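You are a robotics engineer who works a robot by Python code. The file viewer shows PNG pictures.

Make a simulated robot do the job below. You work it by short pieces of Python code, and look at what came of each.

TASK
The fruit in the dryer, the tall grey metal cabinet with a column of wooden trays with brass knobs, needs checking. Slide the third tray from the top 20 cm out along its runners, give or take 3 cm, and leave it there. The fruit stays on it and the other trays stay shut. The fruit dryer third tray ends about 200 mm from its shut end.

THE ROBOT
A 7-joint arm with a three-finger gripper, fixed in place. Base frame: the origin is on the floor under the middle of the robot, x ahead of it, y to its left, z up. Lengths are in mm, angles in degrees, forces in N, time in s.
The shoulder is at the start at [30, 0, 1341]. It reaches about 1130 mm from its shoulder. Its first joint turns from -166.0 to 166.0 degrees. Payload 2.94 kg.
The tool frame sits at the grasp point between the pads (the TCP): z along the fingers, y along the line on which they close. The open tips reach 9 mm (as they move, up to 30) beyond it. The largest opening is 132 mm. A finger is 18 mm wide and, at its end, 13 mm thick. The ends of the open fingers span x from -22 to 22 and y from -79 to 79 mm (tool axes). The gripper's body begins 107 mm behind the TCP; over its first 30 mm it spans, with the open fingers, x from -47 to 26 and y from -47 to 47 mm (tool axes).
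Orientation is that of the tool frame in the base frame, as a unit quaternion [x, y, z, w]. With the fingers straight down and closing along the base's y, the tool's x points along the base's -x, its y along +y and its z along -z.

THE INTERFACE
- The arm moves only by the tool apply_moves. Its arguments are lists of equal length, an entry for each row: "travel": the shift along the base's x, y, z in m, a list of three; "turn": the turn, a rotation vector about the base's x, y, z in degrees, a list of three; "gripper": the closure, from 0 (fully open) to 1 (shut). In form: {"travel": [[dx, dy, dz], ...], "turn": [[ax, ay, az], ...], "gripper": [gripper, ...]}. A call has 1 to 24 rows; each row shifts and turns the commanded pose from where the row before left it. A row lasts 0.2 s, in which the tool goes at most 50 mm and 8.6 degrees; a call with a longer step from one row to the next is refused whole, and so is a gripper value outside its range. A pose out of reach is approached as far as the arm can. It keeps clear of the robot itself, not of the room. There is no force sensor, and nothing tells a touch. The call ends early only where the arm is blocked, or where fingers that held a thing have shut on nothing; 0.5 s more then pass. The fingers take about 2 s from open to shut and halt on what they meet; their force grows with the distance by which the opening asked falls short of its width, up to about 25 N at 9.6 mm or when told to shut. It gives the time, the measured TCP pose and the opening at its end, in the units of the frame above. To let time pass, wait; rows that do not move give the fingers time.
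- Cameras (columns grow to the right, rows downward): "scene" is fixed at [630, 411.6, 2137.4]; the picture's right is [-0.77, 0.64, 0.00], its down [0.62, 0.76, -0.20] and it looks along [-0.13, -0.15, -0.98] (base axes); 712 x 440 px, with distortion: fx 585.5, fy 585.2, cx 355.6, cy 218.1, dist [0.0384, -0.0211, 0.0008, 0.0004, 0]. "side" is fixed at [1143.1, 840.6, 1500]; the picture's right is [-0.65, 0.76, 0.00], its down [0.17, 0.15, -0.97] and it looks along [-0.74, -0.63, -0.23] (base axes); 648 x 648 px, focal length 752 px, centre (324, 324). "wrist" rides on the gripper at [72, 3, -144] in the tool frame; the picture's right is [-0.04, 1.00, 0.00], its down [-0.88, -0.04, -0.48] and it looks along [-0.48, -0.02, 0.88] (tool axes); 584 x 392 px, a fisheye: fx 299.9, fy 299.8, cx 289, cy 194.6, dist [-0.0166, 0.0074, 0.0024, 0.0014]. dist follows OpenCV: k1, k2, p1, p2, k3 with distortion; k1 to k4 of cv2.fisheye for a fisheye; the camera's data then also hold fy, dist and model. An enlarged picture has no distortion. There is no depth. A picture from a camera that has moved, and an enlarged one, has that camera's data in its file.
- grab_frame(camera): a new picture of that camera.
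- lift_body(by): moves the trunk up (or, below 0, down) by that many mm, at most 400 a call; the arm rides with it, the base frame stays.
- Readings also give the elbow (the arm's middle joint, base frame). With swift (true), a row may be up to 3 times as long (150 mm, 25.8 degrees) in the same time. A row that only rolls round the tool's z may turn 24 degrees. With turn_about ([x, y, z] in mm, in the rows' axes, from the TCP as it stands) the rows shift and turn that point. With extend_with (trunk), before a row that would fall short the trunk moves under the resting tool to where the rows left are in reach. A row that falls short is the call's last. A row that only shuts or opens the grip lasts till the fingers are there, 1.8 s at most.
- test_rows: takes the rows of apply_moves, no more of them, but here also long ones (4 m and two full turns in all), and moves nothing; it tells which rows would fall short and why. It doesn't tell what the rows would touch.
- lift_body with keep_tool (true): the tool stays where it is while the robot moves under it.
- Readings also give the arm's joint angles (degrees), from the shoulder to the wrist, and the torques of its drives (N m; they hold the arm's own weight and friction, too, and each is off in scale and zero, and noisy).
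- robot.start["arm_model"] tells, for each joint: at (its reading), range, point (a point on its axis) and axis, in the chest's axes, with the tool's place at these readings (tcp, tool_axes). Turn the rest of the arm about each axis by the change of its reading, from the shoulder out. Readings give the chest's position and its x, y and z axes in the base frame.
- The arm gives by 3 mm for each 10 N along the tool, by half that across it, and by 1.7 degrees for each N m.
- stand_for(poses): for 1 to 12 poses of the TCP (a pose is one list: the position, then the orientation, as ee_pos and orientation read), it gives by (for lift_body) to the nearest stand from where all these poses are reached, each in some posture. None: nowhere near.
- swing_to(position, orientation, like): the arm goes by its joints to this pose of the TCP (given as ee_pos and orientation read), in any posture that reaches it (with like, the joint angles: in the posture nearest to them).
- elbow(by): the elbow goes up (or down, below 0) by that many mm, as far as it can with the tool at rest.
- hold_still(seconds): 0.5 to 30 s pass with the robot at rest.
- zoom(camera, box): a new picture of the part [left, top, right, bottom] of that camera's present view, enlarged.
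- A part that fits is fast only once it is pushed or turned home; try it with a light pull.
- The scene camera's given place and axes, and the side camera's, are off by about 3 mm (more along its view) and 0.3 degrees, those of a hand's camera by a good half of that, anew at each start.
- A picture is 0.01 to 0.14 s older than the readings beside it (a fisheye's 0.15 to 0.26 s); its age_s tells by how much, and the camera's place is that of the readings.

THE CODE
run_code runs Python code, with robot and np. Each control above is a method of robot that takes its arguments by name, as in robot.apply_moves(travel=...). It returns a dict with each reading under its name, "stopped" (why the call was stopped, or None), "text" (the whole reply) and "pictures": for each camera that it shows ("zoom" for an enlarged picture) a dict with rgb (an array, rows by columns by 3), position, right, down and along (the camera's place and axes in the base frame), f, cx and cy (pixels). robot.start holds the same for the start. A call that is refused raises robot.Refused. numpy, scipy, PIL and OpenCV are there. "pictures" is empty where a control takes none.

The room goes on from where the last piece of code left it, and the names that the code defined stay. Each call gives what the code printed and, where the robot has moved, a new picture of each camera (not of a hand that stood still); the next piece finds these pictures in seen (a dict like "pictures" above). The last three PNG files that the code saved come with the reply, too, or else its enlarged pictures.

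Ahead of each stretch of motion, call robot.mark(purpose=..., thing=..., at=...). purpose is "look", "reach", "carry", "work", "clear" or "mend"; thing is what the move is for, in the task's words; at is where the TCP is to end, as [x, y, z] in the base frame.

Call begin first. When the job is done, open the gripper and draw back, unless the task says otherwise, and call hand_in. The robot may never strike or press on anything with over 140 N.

Request:
begin()

```text
The code runs in /workdir/runs/start0.
time: 0.0
ee_pos: [389.6, 550.5, 1351.6]
orientation: [0.0, 1.0, -0.001, -0.001]
grip_width: 132.5
joint angles: [-56.8, 24.0, 7.6, 76.6, 0.0, 71.5, 56.7]
joint torques: [2.74, -26.91, -26.32, -13.97, -0.28, 0.17, -0.75]
elbow: [162.9, 203.4, 1714.3]
trunk travel left (down, up): [-405.0, 135.0]
chest position: [4.6, 5.4, 1340.5]
chest axes: [[1.0, 0.0002, -0.0032], [-0.0002, 1.0, -0.005], [0.0032, 0.005, 1.0]]
at 0 s; pictures: scene, wrist, side
```

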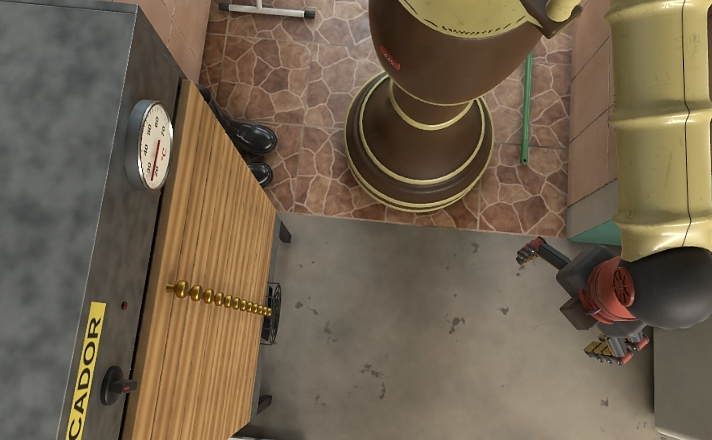

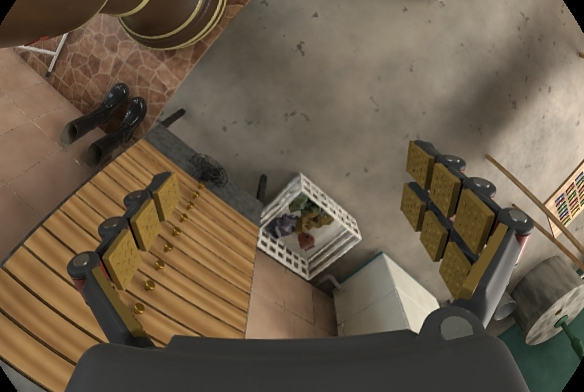

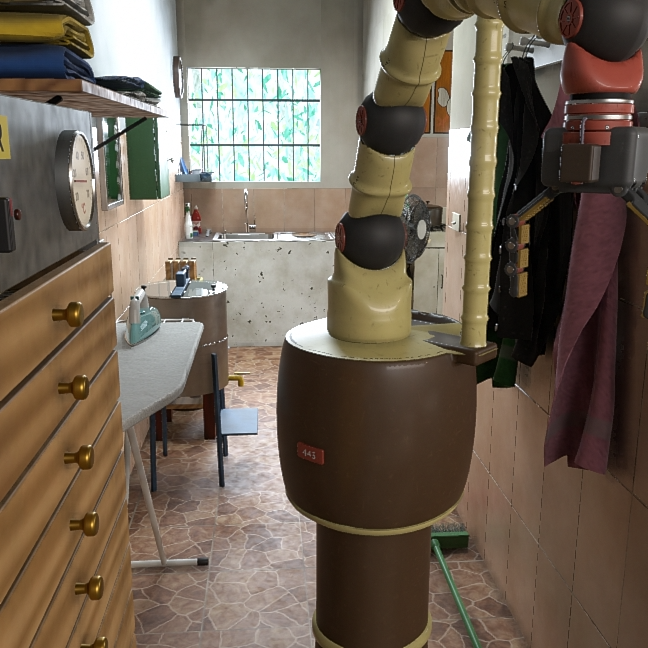

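```python
from PIL import Image
s=robot.start
print({k:v for k,v in s.items() if k not in('pictures','text')})
for c,p in s['pictures'].items():
    print(c,{k:v for k,v in p.items() if k!='rgb'})
z1=robot.zoom(camera='side',box=[0,270,200,470])
z2=robot.zoom(camera='side',box=[0,430,200,630])
z3=robot.zoom(camera='scene',box=[150,250,290,340])
for z in (z1,z2,z3):
    print({k:v for k,v in z['pictures']['zoom'].items() if k!='rgb'}, z['pictures']['zoom']['rgb'].shape)
```

```text
{'stopped': None, 'time': 0.0, 'ee_pos': [389.6, 550.5, 1351.6], 'orientation': [0.0, 1.0, -0.001, -0.001], 'grip_width': 132.5, 'joint angles': [-56.8, 24.0, 7.6, 76.6, 0.0, 71.5, 56.7], 'joint torques': [2.74, -26.91, -26.32, -13.97, -0.28, 0.17, -0.75], 'elbow': [162.9, 203.4, 1714.3], 'trunk travel left (down, up)': [-405.0, 135.0], 'chest position': [4.6, 5.4, 1340.5], 'chest axes': [[1.0, 0.0002, -0.0032], [-0.0002, 1.0, -0.005], [0.0032, 0.005, 1.0]], 'arm_model': {'at': [-56.76, 24.0, 7.65, 76.58, 0.02, 71.51, 56.74], 'range': [[-164.0, 164.0], [-84.0, 118.0], [-26.0, 95.0], [2.0, 147.0], [-164.0, 164.0], [-115.0, 115.0], [-172.0, 172.0]], 'point': [[26.3, -5.9, -176.9], [25.7, -6.7, 1.1], [74.9, 68.3, 205.9], [158.1, 195.2, 375.4], [234.0, 311.0, 374.4], [380.4, 534.4, 288.1], [380.8, 535.1, 218.1]], 'axis': [[0.0032, 0.005, -1.0], [-0.8364, 0.5481, 0.0001], [-0.8364, 0.5481, 0.0001], [-0.8364, 0.5481, 0.0001], [0.5216, 0.796, -0.3072], [-0.8363, 0.5482, 0.0003], [0.0055, 0.009, -0.9999]], 'slides': [False, False, False, False, False, False, False], 'tcp': [381.9, 536.8, 20.2], 'tool_axes': [[-1.0, -0.0003, -0.0055], [-0.0003, 1.0, 0.009], [0.0055, 0.009, -0.9999]]}}
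scene {'position': array([ 630. ,  411.6, 2137.4]), 'right': array([-0.7713,  0.6365,  0.    ]), 'down': array([ 0.6241,  0.7562, -0.1967]), 'along': array([-0.1252, -0.1517, -0.9805]), 'f': 585.5, 'cx': 355.6, 'cy': 218.1, 'fy': 585.2, 'dist': array([ 0.0384, -0.0211,  0.0008,  0.0004,  0.    ]), 'model': 'radial', 'age_s': 0.061}
wrist {'position': array([ 317.9,  555.1, 1495.2]), 'right': array([ 0.043 ,  0.9991, -0.0022]), 'down': array([ 0.8787, -0.0367,  0.4759]), 'along': array([ 0.4753, -0.0224, -0.8795]), 'f': 299.9, 'cx': 289.0, 'cy': 194.6, 'fy': 299.8, 'dist': array([-0.0166,  0.0074,  0.0024,  0.0014]), 'model': 'fisheye', 'age_s': 0.212}
side {'position': array([1143.1,  840.6, 1500. ]), 'right': array([-0.6481,  0.7616,  0.    ]), 'down': array([ 0.1736,  0.1478, -0.9737]), 'along': array([-0.7415, -0.631 , -0.228 ]), 'f': 751.5, 'cx': 324.0, 'cy': 324.0, 'age_s': 0.061}
{'position': array([1143.1,  840.6, 1500. ]), 'right': array([-0.6481,  0.7616,  0.    ]), 'down': array([ 0.1736,  0.1478, -0.9737]), 'along': array([-0.7415, -0.631 , -0.228 ]), 'f': 2434.9, 'cx': 1049.8, 'cy': 175.0, 'age_s': 0.061} (648, 648, 3)
{'position': array([1143.1,  840.6, 1500. ]), 'right': array([-0.6481,  0.7616,  0.    ]), 'down': array([ 0.1736,  0.1478, -0.9737]), 'along': array([-0.7415, -0.631 , -0.228 ]), 'f': 2434.9, 'cx': 1049.8, 'cy': -343.4, 'age_s': 0.061} (648, 648, 3)
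{'position': array([ 630. ,  411.6, 2137.4]), 'right': array([-0.7713,  0.6365,  0.    ]), 'down': array([ 0.6241,  0.7562, -0.1967]), 'along': array([-0.1252, -0.1517, -0.9805]), 'f': 2881.4, 'cx': 1020.8, 'cy': -156.2, 'age_s': 0.061} (443, 712, 3)
at 0 s; pictures: 002_zoom.png, 003_zoom.png, 004_zoom.png
```

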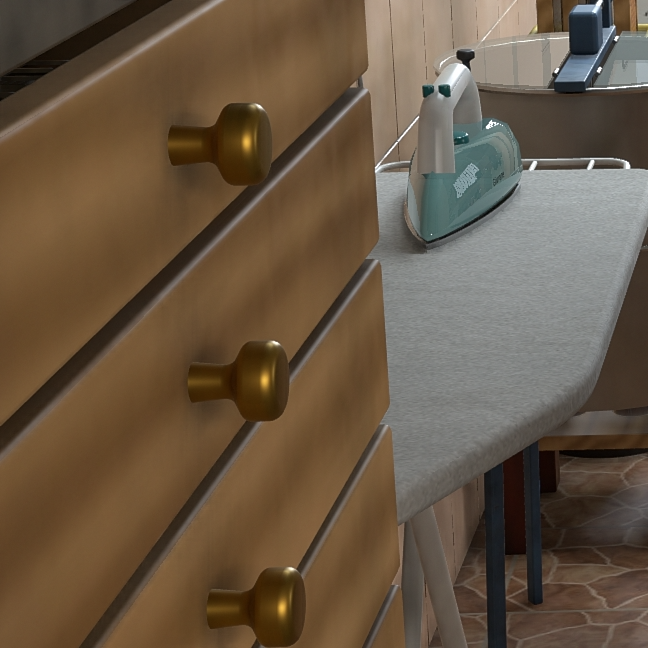

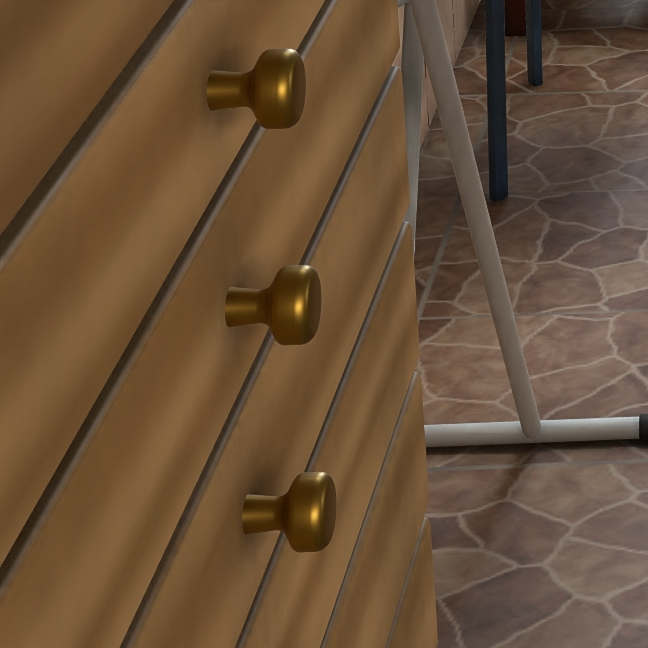

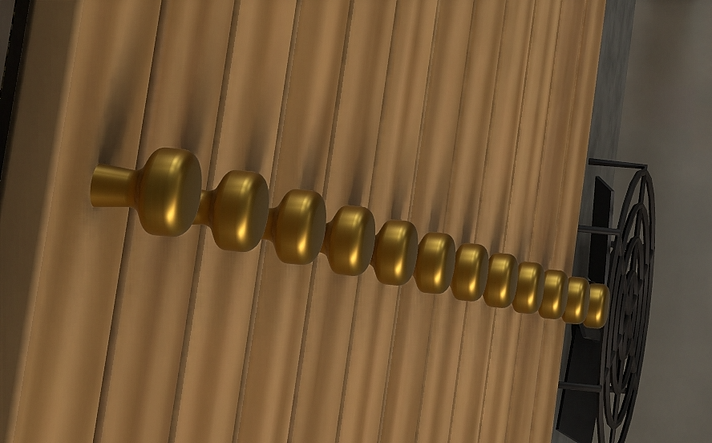

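```python
import cv2
def ray(p,u,v):
    m=p.get('model')
    K=np.array([[p['f'],0,p['cx']],[0,p.get('fy',p['f']),p['cy']],[0,0,1.]])
    pt=np.array([[[u,v]]],float)
    if m=='fisheye': x,y=cv2.fisheye.undistortPoints(pt,K,np.array(p['dist'],float))[0,0]
    elif m=='radial': x,y=cv2.undistortPoints(pt,K,np.array(p['dist'],float))[0,0]
    else: x,y=(u-p['cx'])/p['f'],(v-p['cy'])/p['f']
    d=np.array(p['right'])*x+np.array(p['down'])*y+np.array(p['along'])
    return np.array(p['position'],float),d/np.linalg.norm(d)
def tri(*rays):
    A=np.zeros((3,3));b=np.zeros(3)
    for o,d in rays:
        M=np.eye(3)-np.outer(d,d);A+=M;b+=M@o
    X=np.linalg.solve(A,b)
    return X,[np.linalg.norm(np.cross(X-o,d)) for o,d in rays]
def proj(p,X):
    X=np.array(X,float)-np.array(p['position'])
    c=np.array([X@p['right'],X@p['down'],X@p['along']])
    K=np.array([[p['f'],0,p['cx']],[0,p.get('fy',p['f']),p['cy']],[0,0,1.]])
    m=p.get('model')
    if m=='fisheye': return cv2.fisheye.projectPoints(c.reshape(1,1,3),np.zeros(3),np.zeros(3),K,np.array(p['dist'],float))[0][0,0]
    return cv2.projectPoints(c.reshape(1,1,3),np.zeros(3),np.zeros(3),K,np.array(p['dist'],float) if m else None)[0][0,0]
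def onz(r,z):
    o,d=r; return o+d*(z-o[2])/d[2]
Z1,Z2,Z3=[z['pictures']['zoom'] for z in (z1,z2,z3)]
sd=[(Z1,244,143),(Z1,262,380),(Z1,279,607),(Z2,295,304),(Z2,311,511)]
sc=[(169,192),(240,210),(299,227),(350,240),(395,252)]
K=[]
for a,b in zip(sd,sc):
    X,e=tri(ray(*a),ray(Z3,*b));K.append(X);print(X.round(1),np.round(e,1))
print('stem base',tri(ray(Z1,172,146),ray(Z3,94,186)))
S=robot.start['pictures']
z4=robot.zoom(camera='scene',box=[100,60,320,260])
z5=robot.zoom(camera='scene',box=[80,240,300,440])
z6=robot.zoom(camera='side',box=[0,100,280,380])
Z4,Z5,Z6=[z['pictures']['zoom'] for z in (z4,z5,z6)]
```

```text
[ 769.9  216.4 1348.3] [0.1 0.1]
[ 769.7  216.2 1276.2] [0. 0.]
[ 770.   216.4 1204.2] [0. 0.]
[ 769.9  216.1 1132.6] [0.2 0.2]
[ 769.8  216.2 1060.8] [0.3 0.3]
stem base (array([ 784.64623144,  202.11072951, 1347.86234939]), [np.float64(0.34950020916869634), np.float64(0.34950020916863483)])
at 0 s; pictures: 005_zoom.png, 006_zoom.png, 007_zoom.png
```

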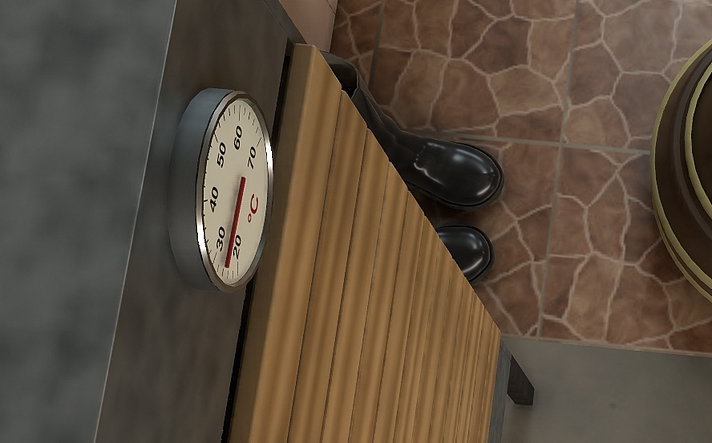

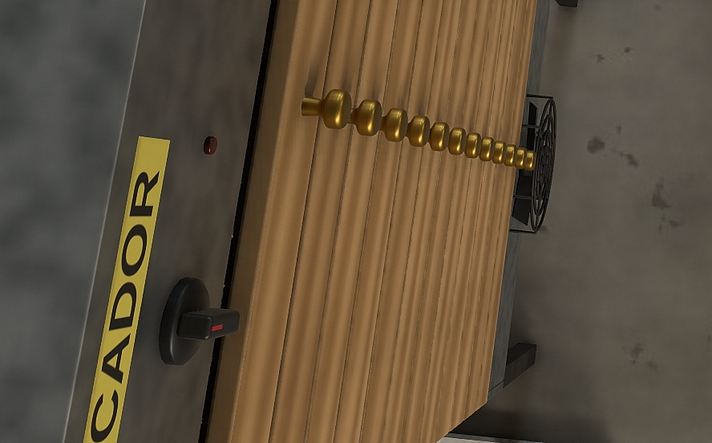

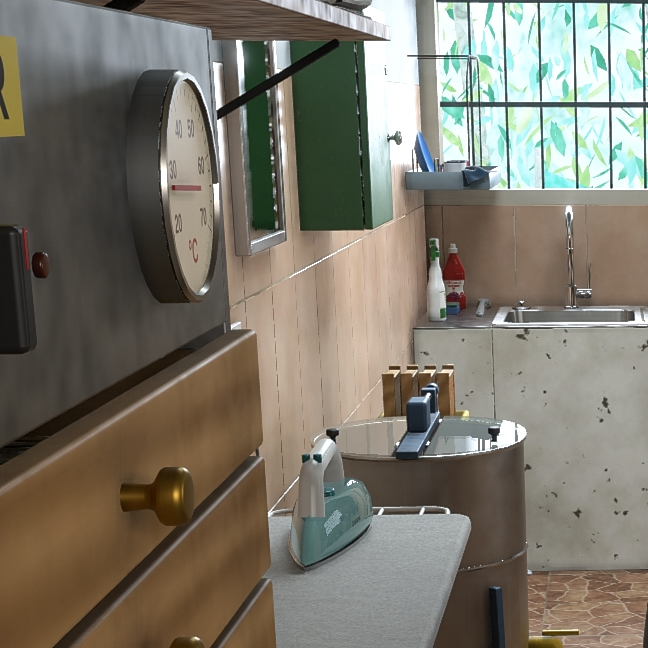

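```python
C,e=tri(ray(Z4,316,46),ray(Z6,256,331));print(C,e)
# rectify scene onto plane z
big=robot.zoom(camera='scene',box=[60,60,360,440])['pictures']['zoom']
print(big['rgb'].shape)
def rect(p,z,x0,x1,y0,y1,res=1.0):
    xs=np.arange(x0,x1,res);ys=np.arange(y0,y1,res)
    X,Y=np.meshgrid(xs,ys);P=np.stack([X,Y,np.full_like(X,z)],-1)-p['position']
    u=P@p['right']/(P@p['along'])*p['f']+p['cx'];v=P@p['down']/(P@p['along'])*p['f']+p['cy']
    return cv2.remap(p['rgb'],u.astype('f4'),v.astype('f4'),cv2.INTER_LINEAR)
for nm,p in (('Z4',Z4),('Z5',Z5),('Z3',Z3)):
    g=cv2.cvtColor(p['rgb'],cv2.COLOR_RGB2GRAY)
    L=cv2.createLineSegmentDetector().detect(g)[0].reshape(-1,4)
    for l in L:
        n=np.hypot(l[2]-l[0],l[3]-l[1])
        if n>130:
            a=onz(ray(p,l[0],l[1]),1382);b=onz(ray(p,l[2],l[3]),1382)
            print(nm,l.round(0),round(n),round(np.degrees(np.arctan2(*(b-a)[[1,0]]))%180,2),a.round(0),b.round(0))
```

```text
[ 583.78063525    2.21939785 1380.54687262] [np.float64(0.2865018467594898), np.float64(0.28650184675957036)]
(443, 712, 3)
Z4 [378. 377. 407. 187.] 193 44.7 [ 680.  195. 1382.] [ 596.  112. 1382.]
Z4 [ 95. 441. 176.   1.] 448 45.01 [ 831.  120. 1382.] [ 633.  -78. 1382.]
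Z4 [220. 441. 246. 283.] 160 45.04 [ 774.  167. 1382.] [ 707.   99. 1382.]
Z4 [319. 441. 366. 131.] 314 44.96 [ 730.  203. 1382.] [ 594.   67. 1382.]
Z4 [347. 441. 378. 231.] 212 45.02 [ 717.  214. 1382.] [ 626.  123. 1382.]
Z4 [286. 441. 311. 280.] 162 45.05 [ 745.  191. 1382.] [ 676.  122. 1382.]
Z4 [392. 441. 417. 261.] 182 44.92 [ 697.  231. 1382.] [ 619.  153. 1382.]
Z4 [360. 195. 330. 387.] 194 44.85 [ 621.   98. 1382.] [ 706.  182. 1382.]
Z4 [408. 194. 373. 441.] 249 45.03 [ 598.  117. 1382.] [ 705.  224. 1382.]
Z4 [312.  47. 249. 441.] 399 44.99 [ 586.    2. 1382.] [ 762.  177. 1382.]
Z4 [476. 297. 458. 429.] 133 44.69 [ 606.  194. 1382.] [ 663.  250. 1382.]
Z4 [125. 268.  93. 441.] 176 45.0 [ 758.   45. 1382.] [ 832.  119. 1382.]
Z4 [257. 268. 228. 441.] 175 44.89 [ 696.   95. 1382.] [ 771.  170. 1382.]
Z4 [461. 441. 480. 302.] 140 44.85 [ 666.  256. 1382.] [ 606.  197. 1382.]
Z4 [481. 307. 464. 441.] 135 44.82 [ 607.  200. 1382.] [ 664.  257. 1382.]
Z4 [451. 441. 471. 291.] 151 44.74 [ 670.  253. 1382.] [ 605.  189. 1382.]
Z4 [328. 182. 307. 325.] 144 45.08 [ 631.   79. 1382.] [ 694.  142. 1382.]
Z4 [402. 441. 433. 230.] 214 44.46 [ 692.  234. 1382.] [ 600.  144. 1382.]
Z4 [422. 213. 389. 441.] 230 44.66 [ 599.  131. 1382.] [ 698.  229. 1382.]
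Z4 [399. 339. 418. 208.] 133 44.52 [ 657.  185. 1382.] [ 599.  127. 1382.]
Z4 [446. 251. 418. 441.] 192 44.52 [ 602.  159. 1382.] [ 685.  240. 1382.]
Z4 [469. 286. 449. 431.] 146 44.59 [ 605.  185. 1382.] [ 667.  247. 1382.]
Z4 [323. 314. 348. 168.] 148 44.24 [ 683.  144. 1382.] [ 617.   80. 1382.]
Z5 [116. 441. 169. 140.] 305 45.02 [ 965.  294. 1382.] [ 849.  178. 1382.]
Z5 [139. 136.  83. 441.] 310 45.01 [ 861.  165. 1382.] [ 979.  283. 1382.]
Z5 [268. 441. 318. 117.] 328 45.01 [ 901.  347. 1382.] [ 775.  221. 1382.]
Z5 [224. 282. 271.   0.] 285 45.02 [ 870.  263. 1382.] [ 756.  149. 1382.]
Z5 [487. 401. 509. 227.] 175 44.97 [ 795.  407. 1382.] [ 728.  340. 1382.]
Z5 [433. 362. 465. 147.] 217 44.13 [ 806.  372. 1382.] [ 720.  289. 1382.]
Z5 [ 64. 441. 146.   0.] 448 44.98 [ 987.  276. 1382.] [ 813.  102. 1382.]
Z5 [367. 379. 401. 142.] 240 45.0 [ 840.  356. 1382.] [ 747.  263. 1382.]
Z5 [469.   1. 448. 131.] 132 43.81 [ 667.  223. 1382.] [ 722.  276. 1382.]
Z5 [424. 147. 382. 441.] 297 44.85 [ 738.  274. 1382.] [ 852.  387. 1382.]
Z5 [353. 126. 311. 402.] 279 44.89 [ 762.  238. 1382.] [ 870.  346. 1382.]
Z5 [143.   1.  61. 441.] 448 44.96 [ 814.  101. 1382.] [ 989.  275. 1382.]
Z5 [321. 118. 271. 441.] 327 45.02 [ 774.  223. 1382.] [ 899.  349. 1382.]
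Z5 [404. 138. 384. 276.] 139 45.07 [ 744.  263. 1382.] [ 799.  317. 1382.]
Z5 [387. 379. 417. 179.] 202 44.57 [ 831.  363. 1382.] [ 752.  286. 1382.]
Z5 [299.   0. 228. 441.] 446 45.0 [ 744.  159. 1382.] [ 918.  333. 1382.]
Z5 [449. 429. 468. 282.] 149 45.07 [ 820.  406. 1382.] [ 764.  350. 1382.]
Z5 [278.   0. 228. 308.] 312 45.01 [ 753.  151. 1382.] [ 877.  276. 1382.]
Z5 [467. 132. 488.   1.] 133 43.63 [ 714.  283. 1382.] [ 658.  230. 1382.]
Z5 [429. 441. 454. 268.] 174 44.11 [ 832.  404. 1382.] [ 766.  339. 1382.]
Z5 [492. 163. 454. 426.] 265 44.03 [ 714.  306. 1382.] [ 817.  406. 1382.]
Z5 [514.   1. 495. 137.] 137 44.7 [ 647.  240. 1382.] [ 703.  296. 1382.]
Z5 [413. 330. 435. 179.] 152 44.25 [ 804.  351. 1382.] [ 744.  293. 1382.]
Z5 [434. 152. 392. 441.] 292 44.64 [ 736.  280. 1382.] [ 848.  391. 1382.]
Z5 [481. 401. 509. 191.] 212 44.53 [ 798.  405. 1382.] [ 716.  325. 1382.]
Z5 [530.   1. 511. 142.] 142 44.52 [ 639.  246. 1382.] [ 698.  304. 1382.]
Z5 [391. 196. 354. 441.] 248 44.67 [ 769.  284. 1382.] [ 864.  378. 1382.]
Z5 [467. 159. 425. 441.] 285 44.12 [ 723.  295. 1382.] [ 834.  403. 1382.]
Z5 [477. 196. 456. 353.] 159 44.59 [ 731.  315. 1382.] [ 793.  376. 1382.]
Z5 [428. 279. 405. 441.] 163 44.73 [ 781.  334. 1382.] [ 843.  395. 1382.]
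Z5 [350. 441. 395. 144.] 300 44.61 [ 866.  376. 1382.] [ 750.  262. 1382.]
Z5 [391. 416. 430. 151.] 268 44.37 [ 841.  380. 1382.] [ 737.  278. 1382.]
Z5 [368. 138. 336. 338.] 203 44.34 [ 760.  249. 1382.] [ 840.  327. 1382.]
Z5 [389. 143. 364. 303.] 162 44.18 [ 752.  260. 1382.] [ 816.  322. 1382.]
Z3 [ 92. 441. 129. 207.] 237 45.01 [ 817.  264. 1382.] [ 774.  221. 1382.]
Z3 [135. 169. 161.   0.] 171 45.03 [ 768.  214. 1382.] [ 736.  183. 1382.]
Z3 [571. 276. 589. 133.] 144 44.83 [ 696.  309. 1382.] [ 670.  282. 1382.]
Z3 [268. 187. 296.   0.] 188 45.02 [ 743.  240. 1382.] [ 708.  205. 1382.]
Z3 [231. 441. 260. 240.] 202 44.98 [ 789.  286. 1382.] [ 753.  250. 1382.]
Z3 [286. 441. 312. 263.] 180 44.99 [ 778.  295. 1382.] [ 746.  263. 1382.]
Z3 [367. 206. 396.   1.] 207 45.01 [ 726.  260. 1382.] [ 688.  222. 1382.]
Z3 [205. 188. 234.   1.] 190 45.01 [ 756.  230. 1382.] [ 721.  195. 1382.]
Z3 [589. 132. 606.   1.] 132 45.01 [ 670.  282. 1382.] [ 645.  257. 1382.]
Z3 [407. 218. 437.   1.] 220 45.0 [ 720.  270. 1382.] [ 680.  229. 1382.]
Z3 [334. 441. 357. 277.] 165 45.05 [ 769.  303. 1382.] [ 739.  273. 1382.]
Z3 [447. 441. 465. 302.] 140 44.98 [ 747.  321. 1382.] [ 722.  296. 1382.]
Z3 [205. 226. 173. 441.] 218 45.03 [ 762.  238. 1382.] [ 801.  277. 1382.]
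Z3 [239.   0. 211. 188.] 190 44.98 [ 720.  196. 1382.] [ 755.  231. 1382.]
Z3 [322. 194. 349.   1.] 196 45.03 [ 734.  251. 1382.] [ 697.  214. 1382.]
Z3 [353.   0. 325. 199.] 201 44.98 [ 697.  215. 1382.] [ 734.  252. 1382.]
Z3 [510. 186. 534.   1.] 187 45.0 [ 694.  280. 1382.] [ 660.  245. 1382.]
Z3 [533. 209. 560.   1.] 211 44.89 [ 694.  289. 1382.] [ 655.  250. 1382.]
Z3 [482. 178. 500.  41.] 139 45.02 [ 699.  274. 1382.] [ 673.  248. 1382.]
Z3 [376. 441. 397. 287.] 155 45.01 [ 761.  310. 1382.] [ 733.  282. 1382.]
Z3 [361. 274. 338. 441.] 168 45.25 [ 738.  274. 1382.] [ 768.  304. 1382.]
Z3 [468. 303. 450. 441.] 139 45.06 [ 721.  297. 1382.] [ 746.  322. 1382.]
Z3 [317. 255. 291. 441.] 187 44.99 [ 744.  262. 1382.] [ 778.  296. 1382.]
Z3 [167. 441. 200. 226.] 217 45.04 [ 802.  276. 1382.] [ 763.  237. 1382.]
Z3 [134. 209.  98. 441.] 234 45.15 [ 774.  222. 1382.] [ 816.  265. 1382.]
Z3 [ 35.   0.   0. 212.] 214 45.04 [ 762.  161. 1382.] [ 801.  201. 1382.]
Z3 [532.   1. 501. 234.] 236 45.03 [ 660.  245. 1382.] [ 704.  289. 1382.]
Z3 [299.   1. 272. 185.] 186 44.98 [ 708.  206. 1382.] [ 742.  240. 1382.]
Z3 [ 29.   1.   0. 174.] 176 45.03 [ 763.  160. 1382.] [ 795.  193. 1382.]
Z3 [264. 241. 234. 441.] 202 45.01 [ 753.  251. 1382.] [ 789.  287. 1382.]
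Z3 [491. 308. 474. 441.] 134 44.9 [ 717.  302. 1382.] [ 741.  326. 1382.]
Z3 [165.   0. 140. 169.] 170 45.22 [ 735.  183. 1382.] [ 766.  215. 1382.]
Z3 [513. 311. 495. 441.] 131 44.59 [ 713.  306. 1382.] [ 737.  329. 1382.]
Z3 [ 78.   0.   7. 441.] 447 45.02 [ 753.  169. 1382.] [ 834.  250. 1382.]
Z3 [523. 194. 550.   1.] 195 44.62 [ 693.  284. 1382.] [ 657.  248. 1382.]
Z3 [384. 285. 362. 441.] 157 44.67 [ 735.  280. 1382.] [ 764.  308. 1382.]
Z3 [555.   0. 528. 191.] 192 44.5 [ 656.  249. 1382.] [ 691.  284. 1382.]
at 0 s; pictures: 008_zoom.png
```

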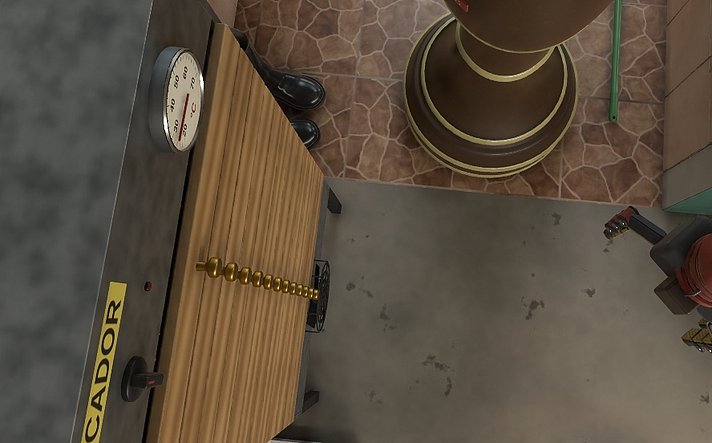

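```python
n=np.array([-1,1,0])/2**.5; t=np.array([1,1,0])/2**.5; up=np.array([0,0,1.])
for uv in [(568,100),(567,238),(622,246),(654,330),(655,430)]:
    P=onz(ray(S['scene'],*uv),0);print(uv,P.round(),round(P@n),round(P@t))
za=robot.zoom(camera='scene',box=[490,200,712,400])['pictures']['zoom']
zb=robot.zoom(camera='side',box=[400,60,648,308])['pictures']['zoom']
Image.fromarray(S['wrist']['rgb']).resize((1168,784),Image.LANCZOS).save('w.png')
Image.fromarray(za['rgb']).save('a.png');Image.fromarray(zb['rgb']).save('b.png')
print(K[2]@n,K[2]@t)
```

```text
(568, 100) [-571.  243.    0.] 576 -231
(567, 238) [-195.  633.    0.] 586 310
(622, 246) [-329.  782.    0.] 785 320
(654, 330) [-202. 1068.    0.] 898 612
(655, 430) [  37. 1306.    0.] 898 950
-391.4717354094981 697.4827111477562
at 0 s; pictures: w.png, a.png, b.png
```

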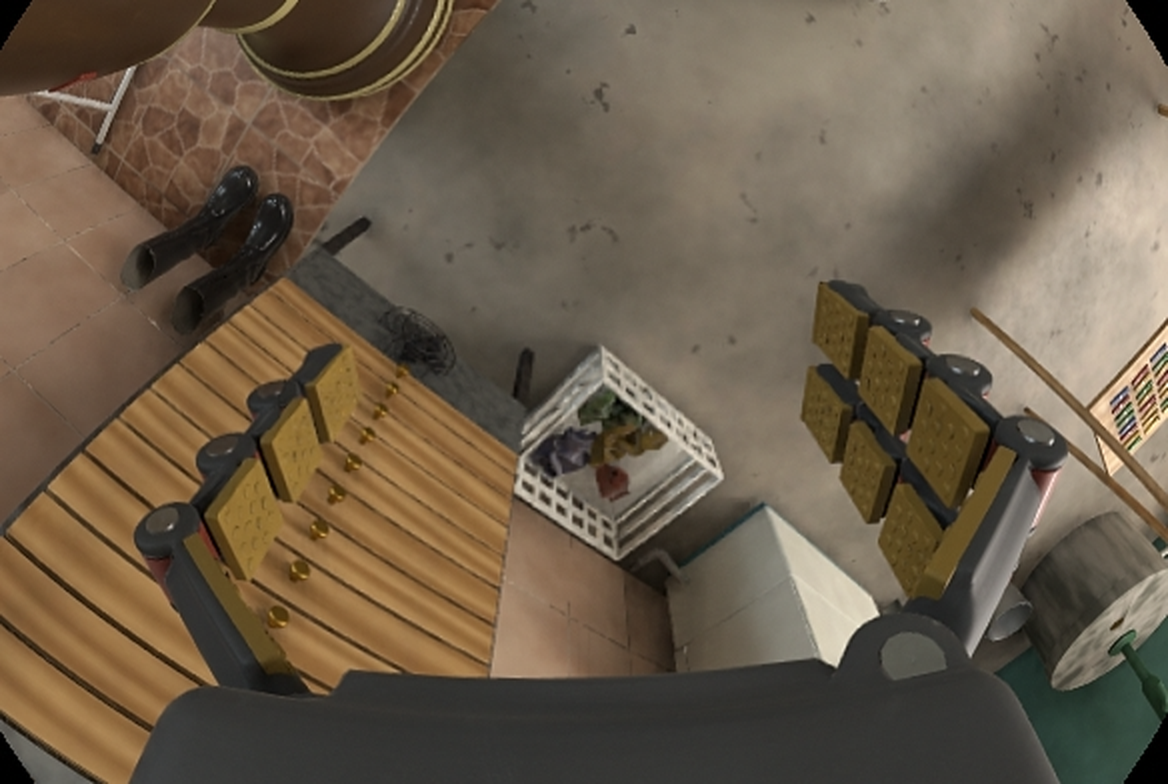

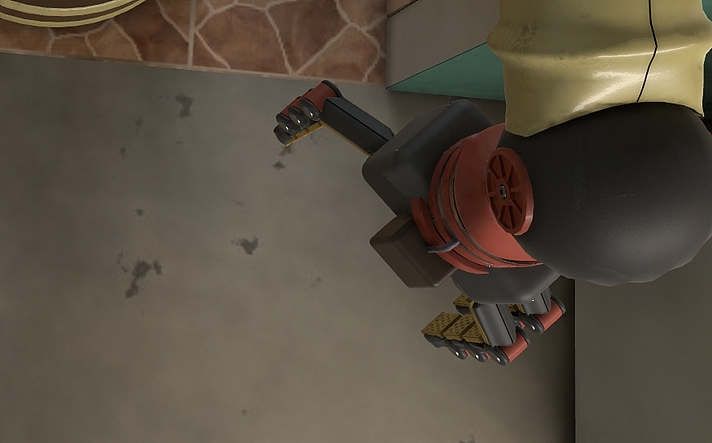

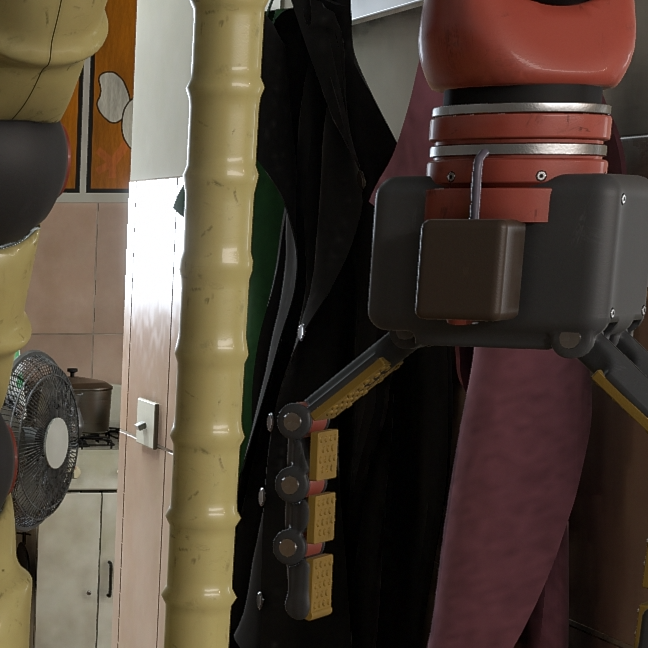

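```python
from scipy.spatial.transform import Rotation as R
from scipy.optimize import least_squares
p0=np.array(s['ee_pos']);R0=R.from_quat(s['orientation'])
RB=R.from_matrix(np.column_stack([-up,t,-n]))
print(np.linalg.det(np.column_stack([-up,t,-n])),RB.as_quat())
rv=(RB*R0.inv()).as_rotvec(degrees=True);print(rv,np.linalg.norm(rv))
k3=K[2].copy()
grasp=k3+n*13
pre=grasp+n*60
print(grasp,pre)
r=robot.test_rows(travel=[((pre-p0)/1000).tolist(),(-n*.06).tolist(),(n*.2).tolist(),(n*.08).tolist()],turn=[rv.tolist(),[0,0,0],[0,0,0],[0,0,0]],gripper=[.5,.5,.5,.5])
print(r['text'])
am=s['arm_model'];CA=np.array(s['chest axes']).T;CP=np.array(s['chest position'])
def fk(q):
    Rm=np.eye(3);T=np.zeros(3);pts=[]
    for i in range(7):
        a=np.array(am['axis'][i]);a/=np.linalg.norm(a);p=np.array(am['point'][i])
        pts.append(CP+CA@(Rm@p+T))
        Ri=R.from_rotvec(a*np.radians(q[i]-am['at'][i])).as_matrix()
        T=T+Rm@(p-Ri@p);Rm=Rm@Ri
    return CP+CA@(Rm@np.array(am['tcp'])+T),CA@Rm@np.array(am['tool_axes']).T,np.array(pts)
def ik(p,Rt,q0):
    def f(q):
        a,b,_=fk(q)
        return np.r_[a-p,300*(R.from_matrix(b)*Rt.inv()).as_rotvec(),.05*(q-q0)]
    return least_squares(f,q0).x
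q=np.array(am['at'])
print(fk(q)[0])
for u in np.linspace(0,1,9):
    q=ik(p0+(pre-p0)*u,R.from_rotvec(rv*u,degrees=True)*R0,q);print(q.round(0),fk(q)[2][5].round())
for d in (0,100,200,280):
    q=ik(grasp+n*d,RB,q);print(d,q.round(0),(fk(q)[2]@n).round())
```

```text
0.9999999999999999 [ 0.27059805  0.65328148 -0.27059805  0.65328148]
[-35.13193011 -85.05621771 -35.06156674] 98.47906451282898
[ 760.81468541  225.57482422 1204.24727729] [ 718.38827854  268.00123109 1204.24727729]
every row is in reach
[ 386.45728  542.37738 1356.79392]
[-57.  26.   7.  75.   0.  72.  57.] [ 390.  551. 1620.]
[-57.  23.  10.  79. -12.  67.  66.] [ 383.  538. 1596.]
[-57.  22.  12.  82. -26.  63.  77.] [ 379.  528. 1562.]
[-56.  22.  15.  84. -40.  62.  90.] [ 381.  519. 1518.]
[-55.  24.  19.  85. -53.  63. 104.] [ 391.  511. 1465.]
[-53.  27.  22.  83. -66.  67. 116.] [ 410.  502. 1405.]
[-50.  32.  25.  80. -76.  73. 128.] [ 439.  490. 1341.]
[-47.  39.  26.  75. -85.  80. 136.] [ 479.  476. 1273.]
[-43.  49.  26.  68. -92.  89. 143.] [ 529.  457. 1204.]
0 [-38.  49.  26.  67. -96.  85. 142.] [ -22.  -22.  -44.  -74.  -88. -111. -181.]
100 [-46.  49.  26.  68. -89.  91. 143.] [-22. -22. -19. -15. -13. -11. -81.]
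200 [-54.  50.  25.  66. -83.  96. 142.] [-22. -22.   5.  42.  61.  89.  19.]
280 [-61.  52.  24.  63. -78. 100. 141.] [-22. -22.  26.  88. 120. 169.  99.]
at 0 s; pictures: scene, wrist, side
```

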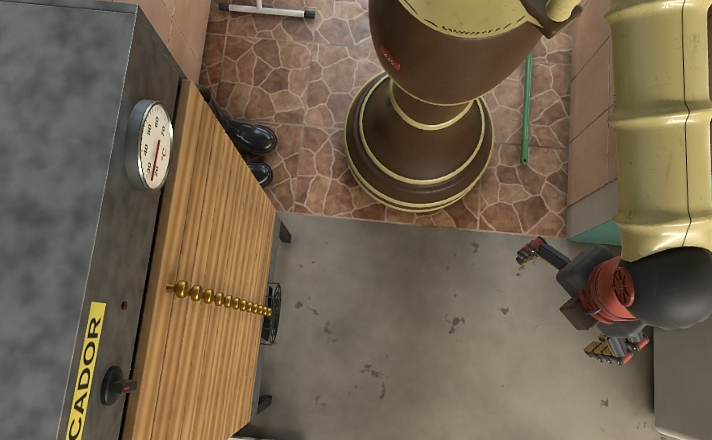

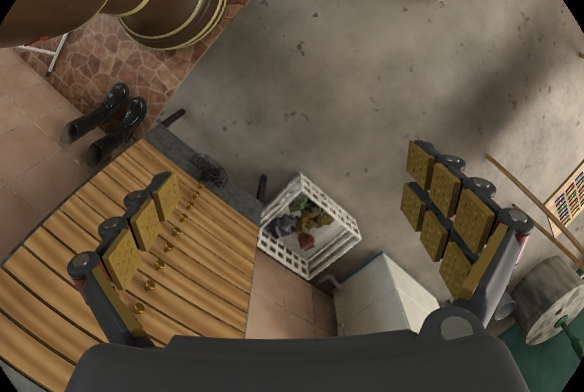

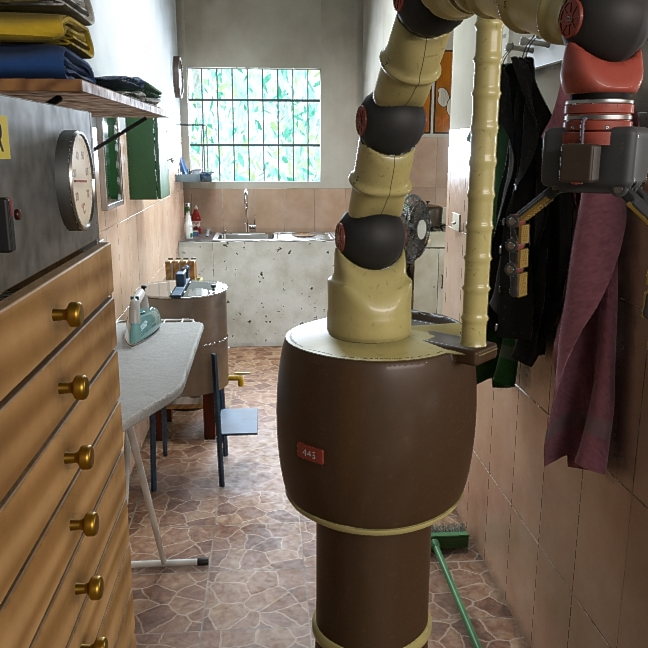

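```python
def prof(N,ramp=2):
    w=np.minimum(1,np.minimum(np.arange(1,N+1),np.arange(N,0,-1))/(ramp+1));return w/w.sum()
robot.mark(purpose='reach',thing='knob of the third tray from the top',at=grasp.round(1).tolist())
w=prof(15)
r=robot.apply_moves(travel=[((pre-p0)/1000*a).tolist() for a in w],turn=[(rv*a).tolist() for a in w],gripper=[float(.58*c) for c in np.cumsum(w)])
print(r['text']);cmd=pre.copy()
za=robot.zoom(camera='side',box=[30,370,230,570])['pictures']['zoom']
zb=robot.zoom(camera='scene',box=[150,240,340,360])['pictures']['zoom']
zc=robot.zoom(camera='wrist',box=[170,110,410,310])['pictures']['zoom']
```

```text
time: 4.3
ee_pos: [718.5, 267.5, 1204.8]
orientation: [0.27, 0.652, -0.271, 0.654]
grip_width: 55.3
joint angles: [-42.4, 46.4, 27.7, 69.1, -92.1, 88.6, 143.7]
joint torques: [2.88, -31.82, -27.61, -10.89, -1.86, 2.23, -0.7]
elbow: [315.6, 262.2, 1518.1]
joints allow a turn about the tool's z of: [30.0, -310.0]
trunk travel left (down, up): [-405.0, 135.0]
chest position: [7.0, 6.3, 1340.7]
chest axes: [[1.0, 0.0, -0.0051], [0.0, 1.0, -0.0045], [0.0051, 0.0045, 1.0]]
at 4 s; pictures: scene, wrist, side, 014_zoom.png, 015_zoom.png, 016_zoom.png
```

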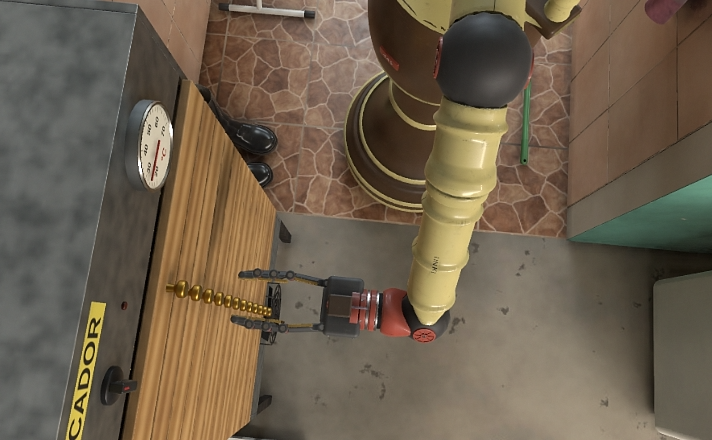

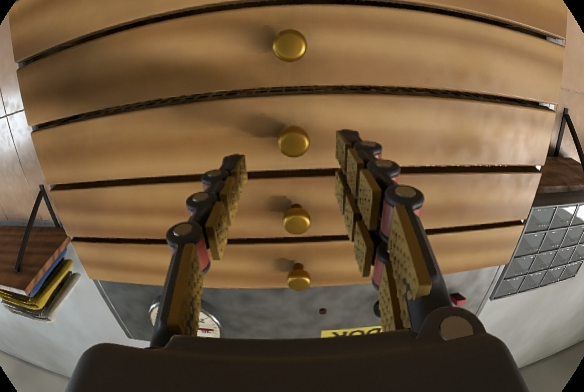

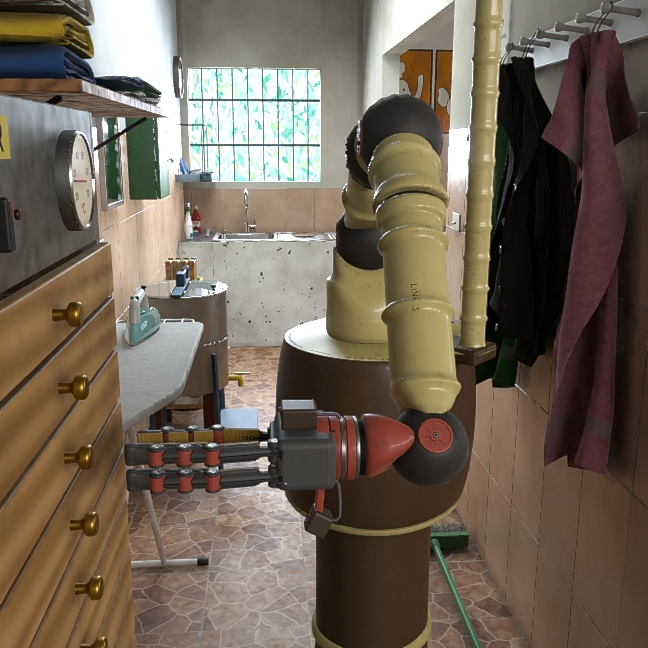

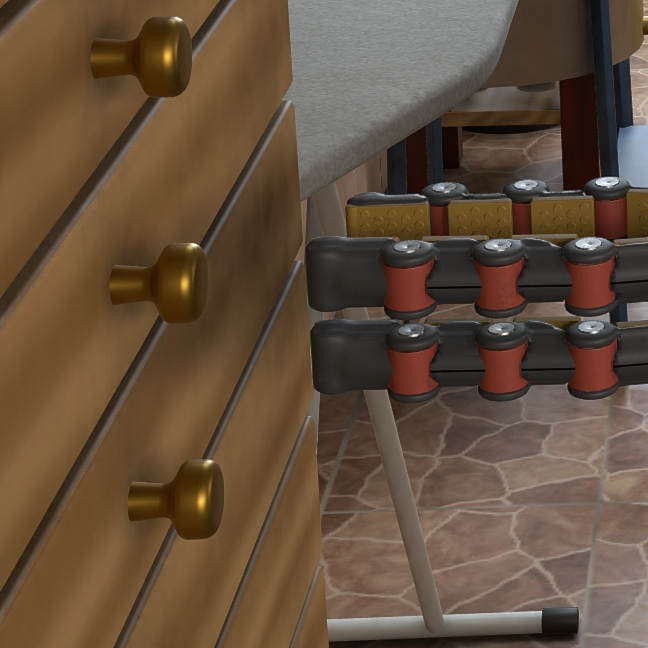

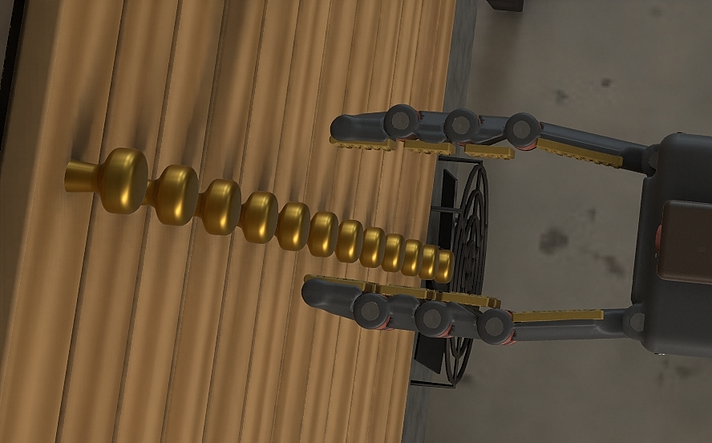

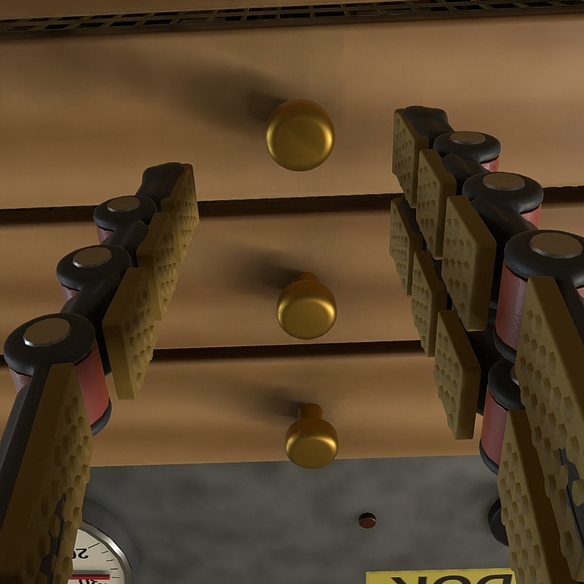

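```python
P=np.array(r['ee_pos'])
def ntz(X): return np.array([X@n,X@t,X[2]]).round(1)
print('tcp',ntz(P),'knob',ntz(k3))
for k in K[:3]: print(proj(zc,k))
print('knob w+s',ntz(tri(ray(zc,300.5,135),ray(za,181,283))[0]))
X,e=tri(ray(za,347,208),ray(zb,333,145));print('thumb pad upper tip corner',ntz(X),e)
X,e=tri(ray(za,409,247),ray(zb,371,312));print('finger last joint cap',ntz(X),e)
X,e=tri(ray(za,446,187),ray(zb,400,120));print('thumb last joint cap',ntz(X),e)
X,e=tri(ray(za,306,245),ray(zb,302,290));print('finger tip',ntz(X),e)
```

```text
tcp [-318.9  697.2 1204.8] knob [-391.5  697.5 1204.2]
[302.79650209 441.8097841 ]
[296.08250877 307.79920557]
[288.93862911 132.3875484 ]
knob w+s [-390.9  701.3 1205.5]
thumb pad upper tip corner [-345.7  667.4 1215.1] [np.float64(0.6747579549363598), np.float64(0.6747579549363918)]
finger last joint cap [-317.3  735.3 1229. ] [np.float64(0.0035959272151608055), np.float64(0.0035959272150873985)]
thumb last joint cap [-317.4  654.1 1216.3] [np.float64(0.33608217935396395), np.float64(0.33608217935400947)]
finger tip [-347.3  729.1 1228. ] [np.float64(0.23887015611754575), np.float64(0.23887015611761878)]
at 4 s; pictures: none, as the robot has not moved
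```

```python
grasp=n*-376+t*700.5+up*1204.0
robot.mark(purpose='reach',thing='knob of the third tray from the top',at=grasp.round(1).tolist())
w=np.array([.2,.32,.26,.15,.07])
r=robot.apply_moves(travel=[((grasp-cmd)/1000*a).tolist() for a in w]+[[0,0,0]],turn=[[0,0,0]]*6,gripper=[.58]*5+[1.0])
cmd=grasp.copy();print(r['text'],ntz(np.array(r['ee_pos'])))
za=robot.zoom(camera='side',box=[30,370,230,570])['pictures']['zoom']
zb=robot.zoom(camera='scene',box=[150,240,340,360])['pictures']['zoom']
zc=robot.zoom(camera='wrist',box=[190,90,390,290])['pictures']['zoom']
```

```text
time: 6.7
ee_pos: [761.4, 228.2, 1204.8]
orientation: [0.27, 0.653, -0.272, 0.654]
grip_width: 23.1
joint angles: [-37.6, 47.3, 27.4, 67.6, -95.9, 85.7, 142.8]
joint torques: [1.53, -32.23, -26.92, -10.75, -1.96, 1.88, -0.56]
elbow: [340.8, 238.5, 1513.2]
joints allow a turn about the tool's z of: [30.0, -310.0]
trunk travel left (down, up): [-405.0, 135.0]
chest position: [7.2, 5.8, 1339.7]
chest axes: [[1.0, -0.0002, -0.0056], [0.0001, 1.0, -0.0039], [0.0056, 0.0039, 1.0]] [-377.   699.8 1204.8]
at 7 s; pictures: scene, wrist, side, 019_zoom.png, 020_zoom.png, 021_zoom.png
```

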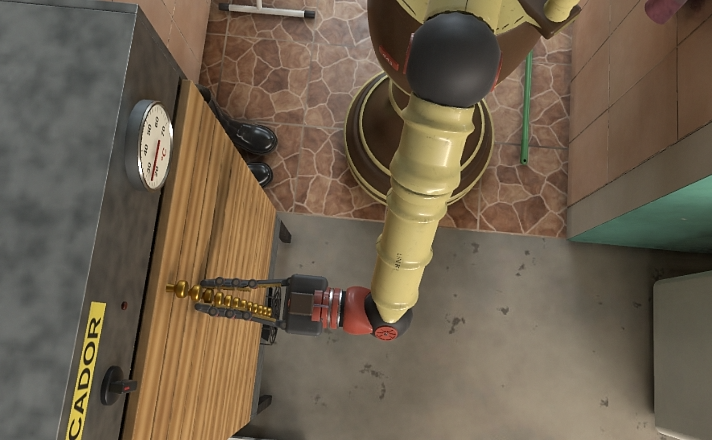

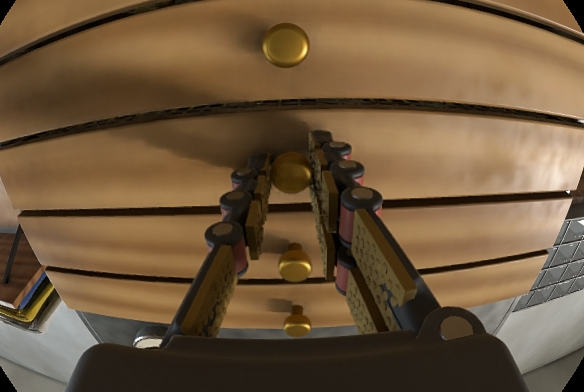

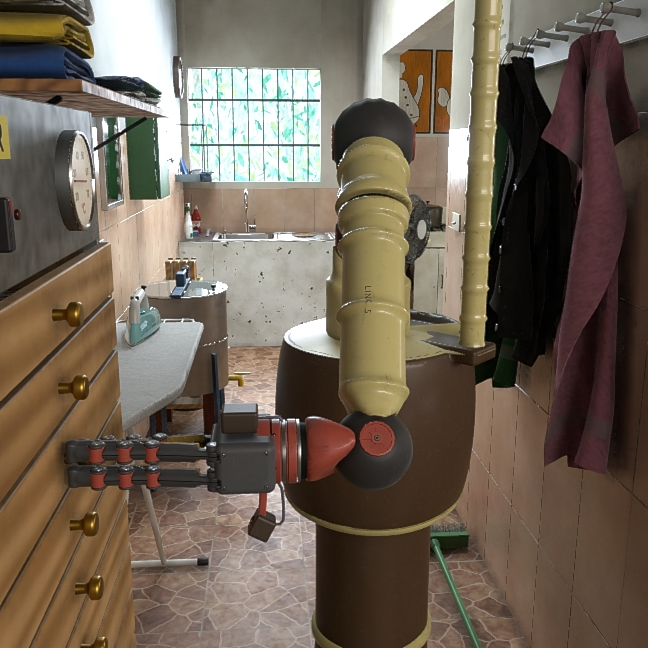

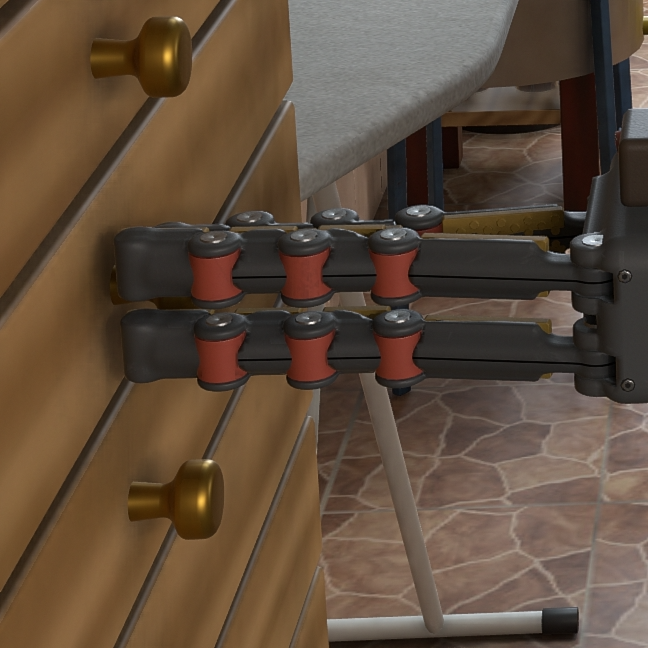

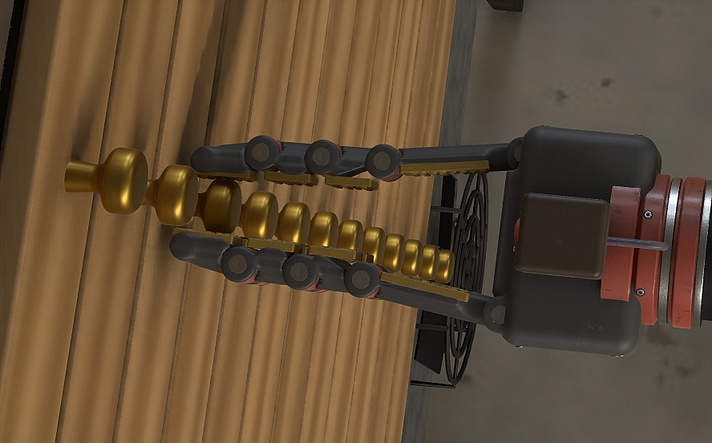

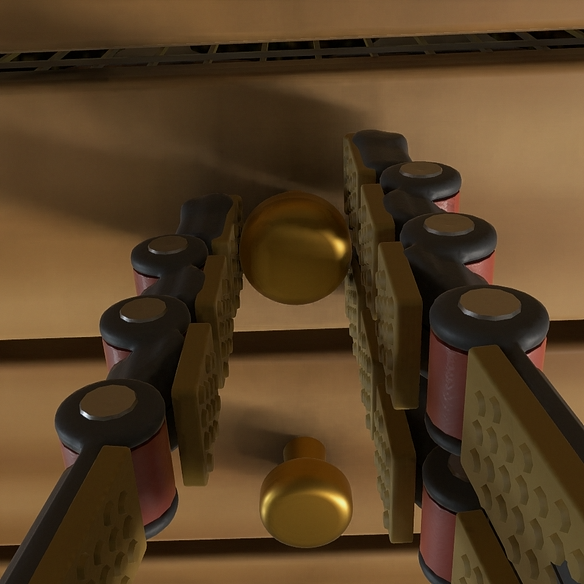

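```python
end=cmd+n*201
robot.mark(purpose='work',thing='third tray from the top',at=end.round(1).tolist())
w=prof(18,4)
r=robot.apply_moves(travel=[((end-cmd)/1000*a).tolist() for a in w],turn=[[0,0,0]]*len(w),gripper=[1.0]*len(w))
cmd=end.copy();print(r['text'],r['stopped'],ntz(np.array(r['ee_pos'])))
za=robot.zoom(camera='side',box=[30,300,370,640])['pictures']['zoom']
zb=robot.zoom(camera='scene',box=[120,90,460,440])['pictures']['zoom']
zc=robot.zoom(camera='wrist',box=[190,90,390,290])['pictures']['zoom']
```

```text
time: 10.7
ee_pos: [618.9, 370.7, 1203.8]
orientation: [0.27, 0.653, -0.271, 0.653]
grip_width: 23.1
joint angles: [-54.6, 47.2, 28.0, 66.6, -82.3, 95.9, 142.5]
joint torques: [3.36, -35.5, -28.26, -12.01, -2.69, 3.47, -0.58]
elbow: [255.5, 318.2, 1512.1]
joints allow a turn about the tool's z of: [30.0, -310.0]
trunk travel left (down, up): [-405.0, 135.0]
chest position: [8.1, 8.3, 1340.1]
chest axes: [[1.0, 0.0, -0.0052], [0.0, 1.0, -0.0058], [0.0052, 0.0058, 1.0]] None [-175.5  699.8 1203.8]
at 11 s; pictures: scene, wrist, side, 024_zoom.png, 025_zoom.png, 026_zoom.png
```

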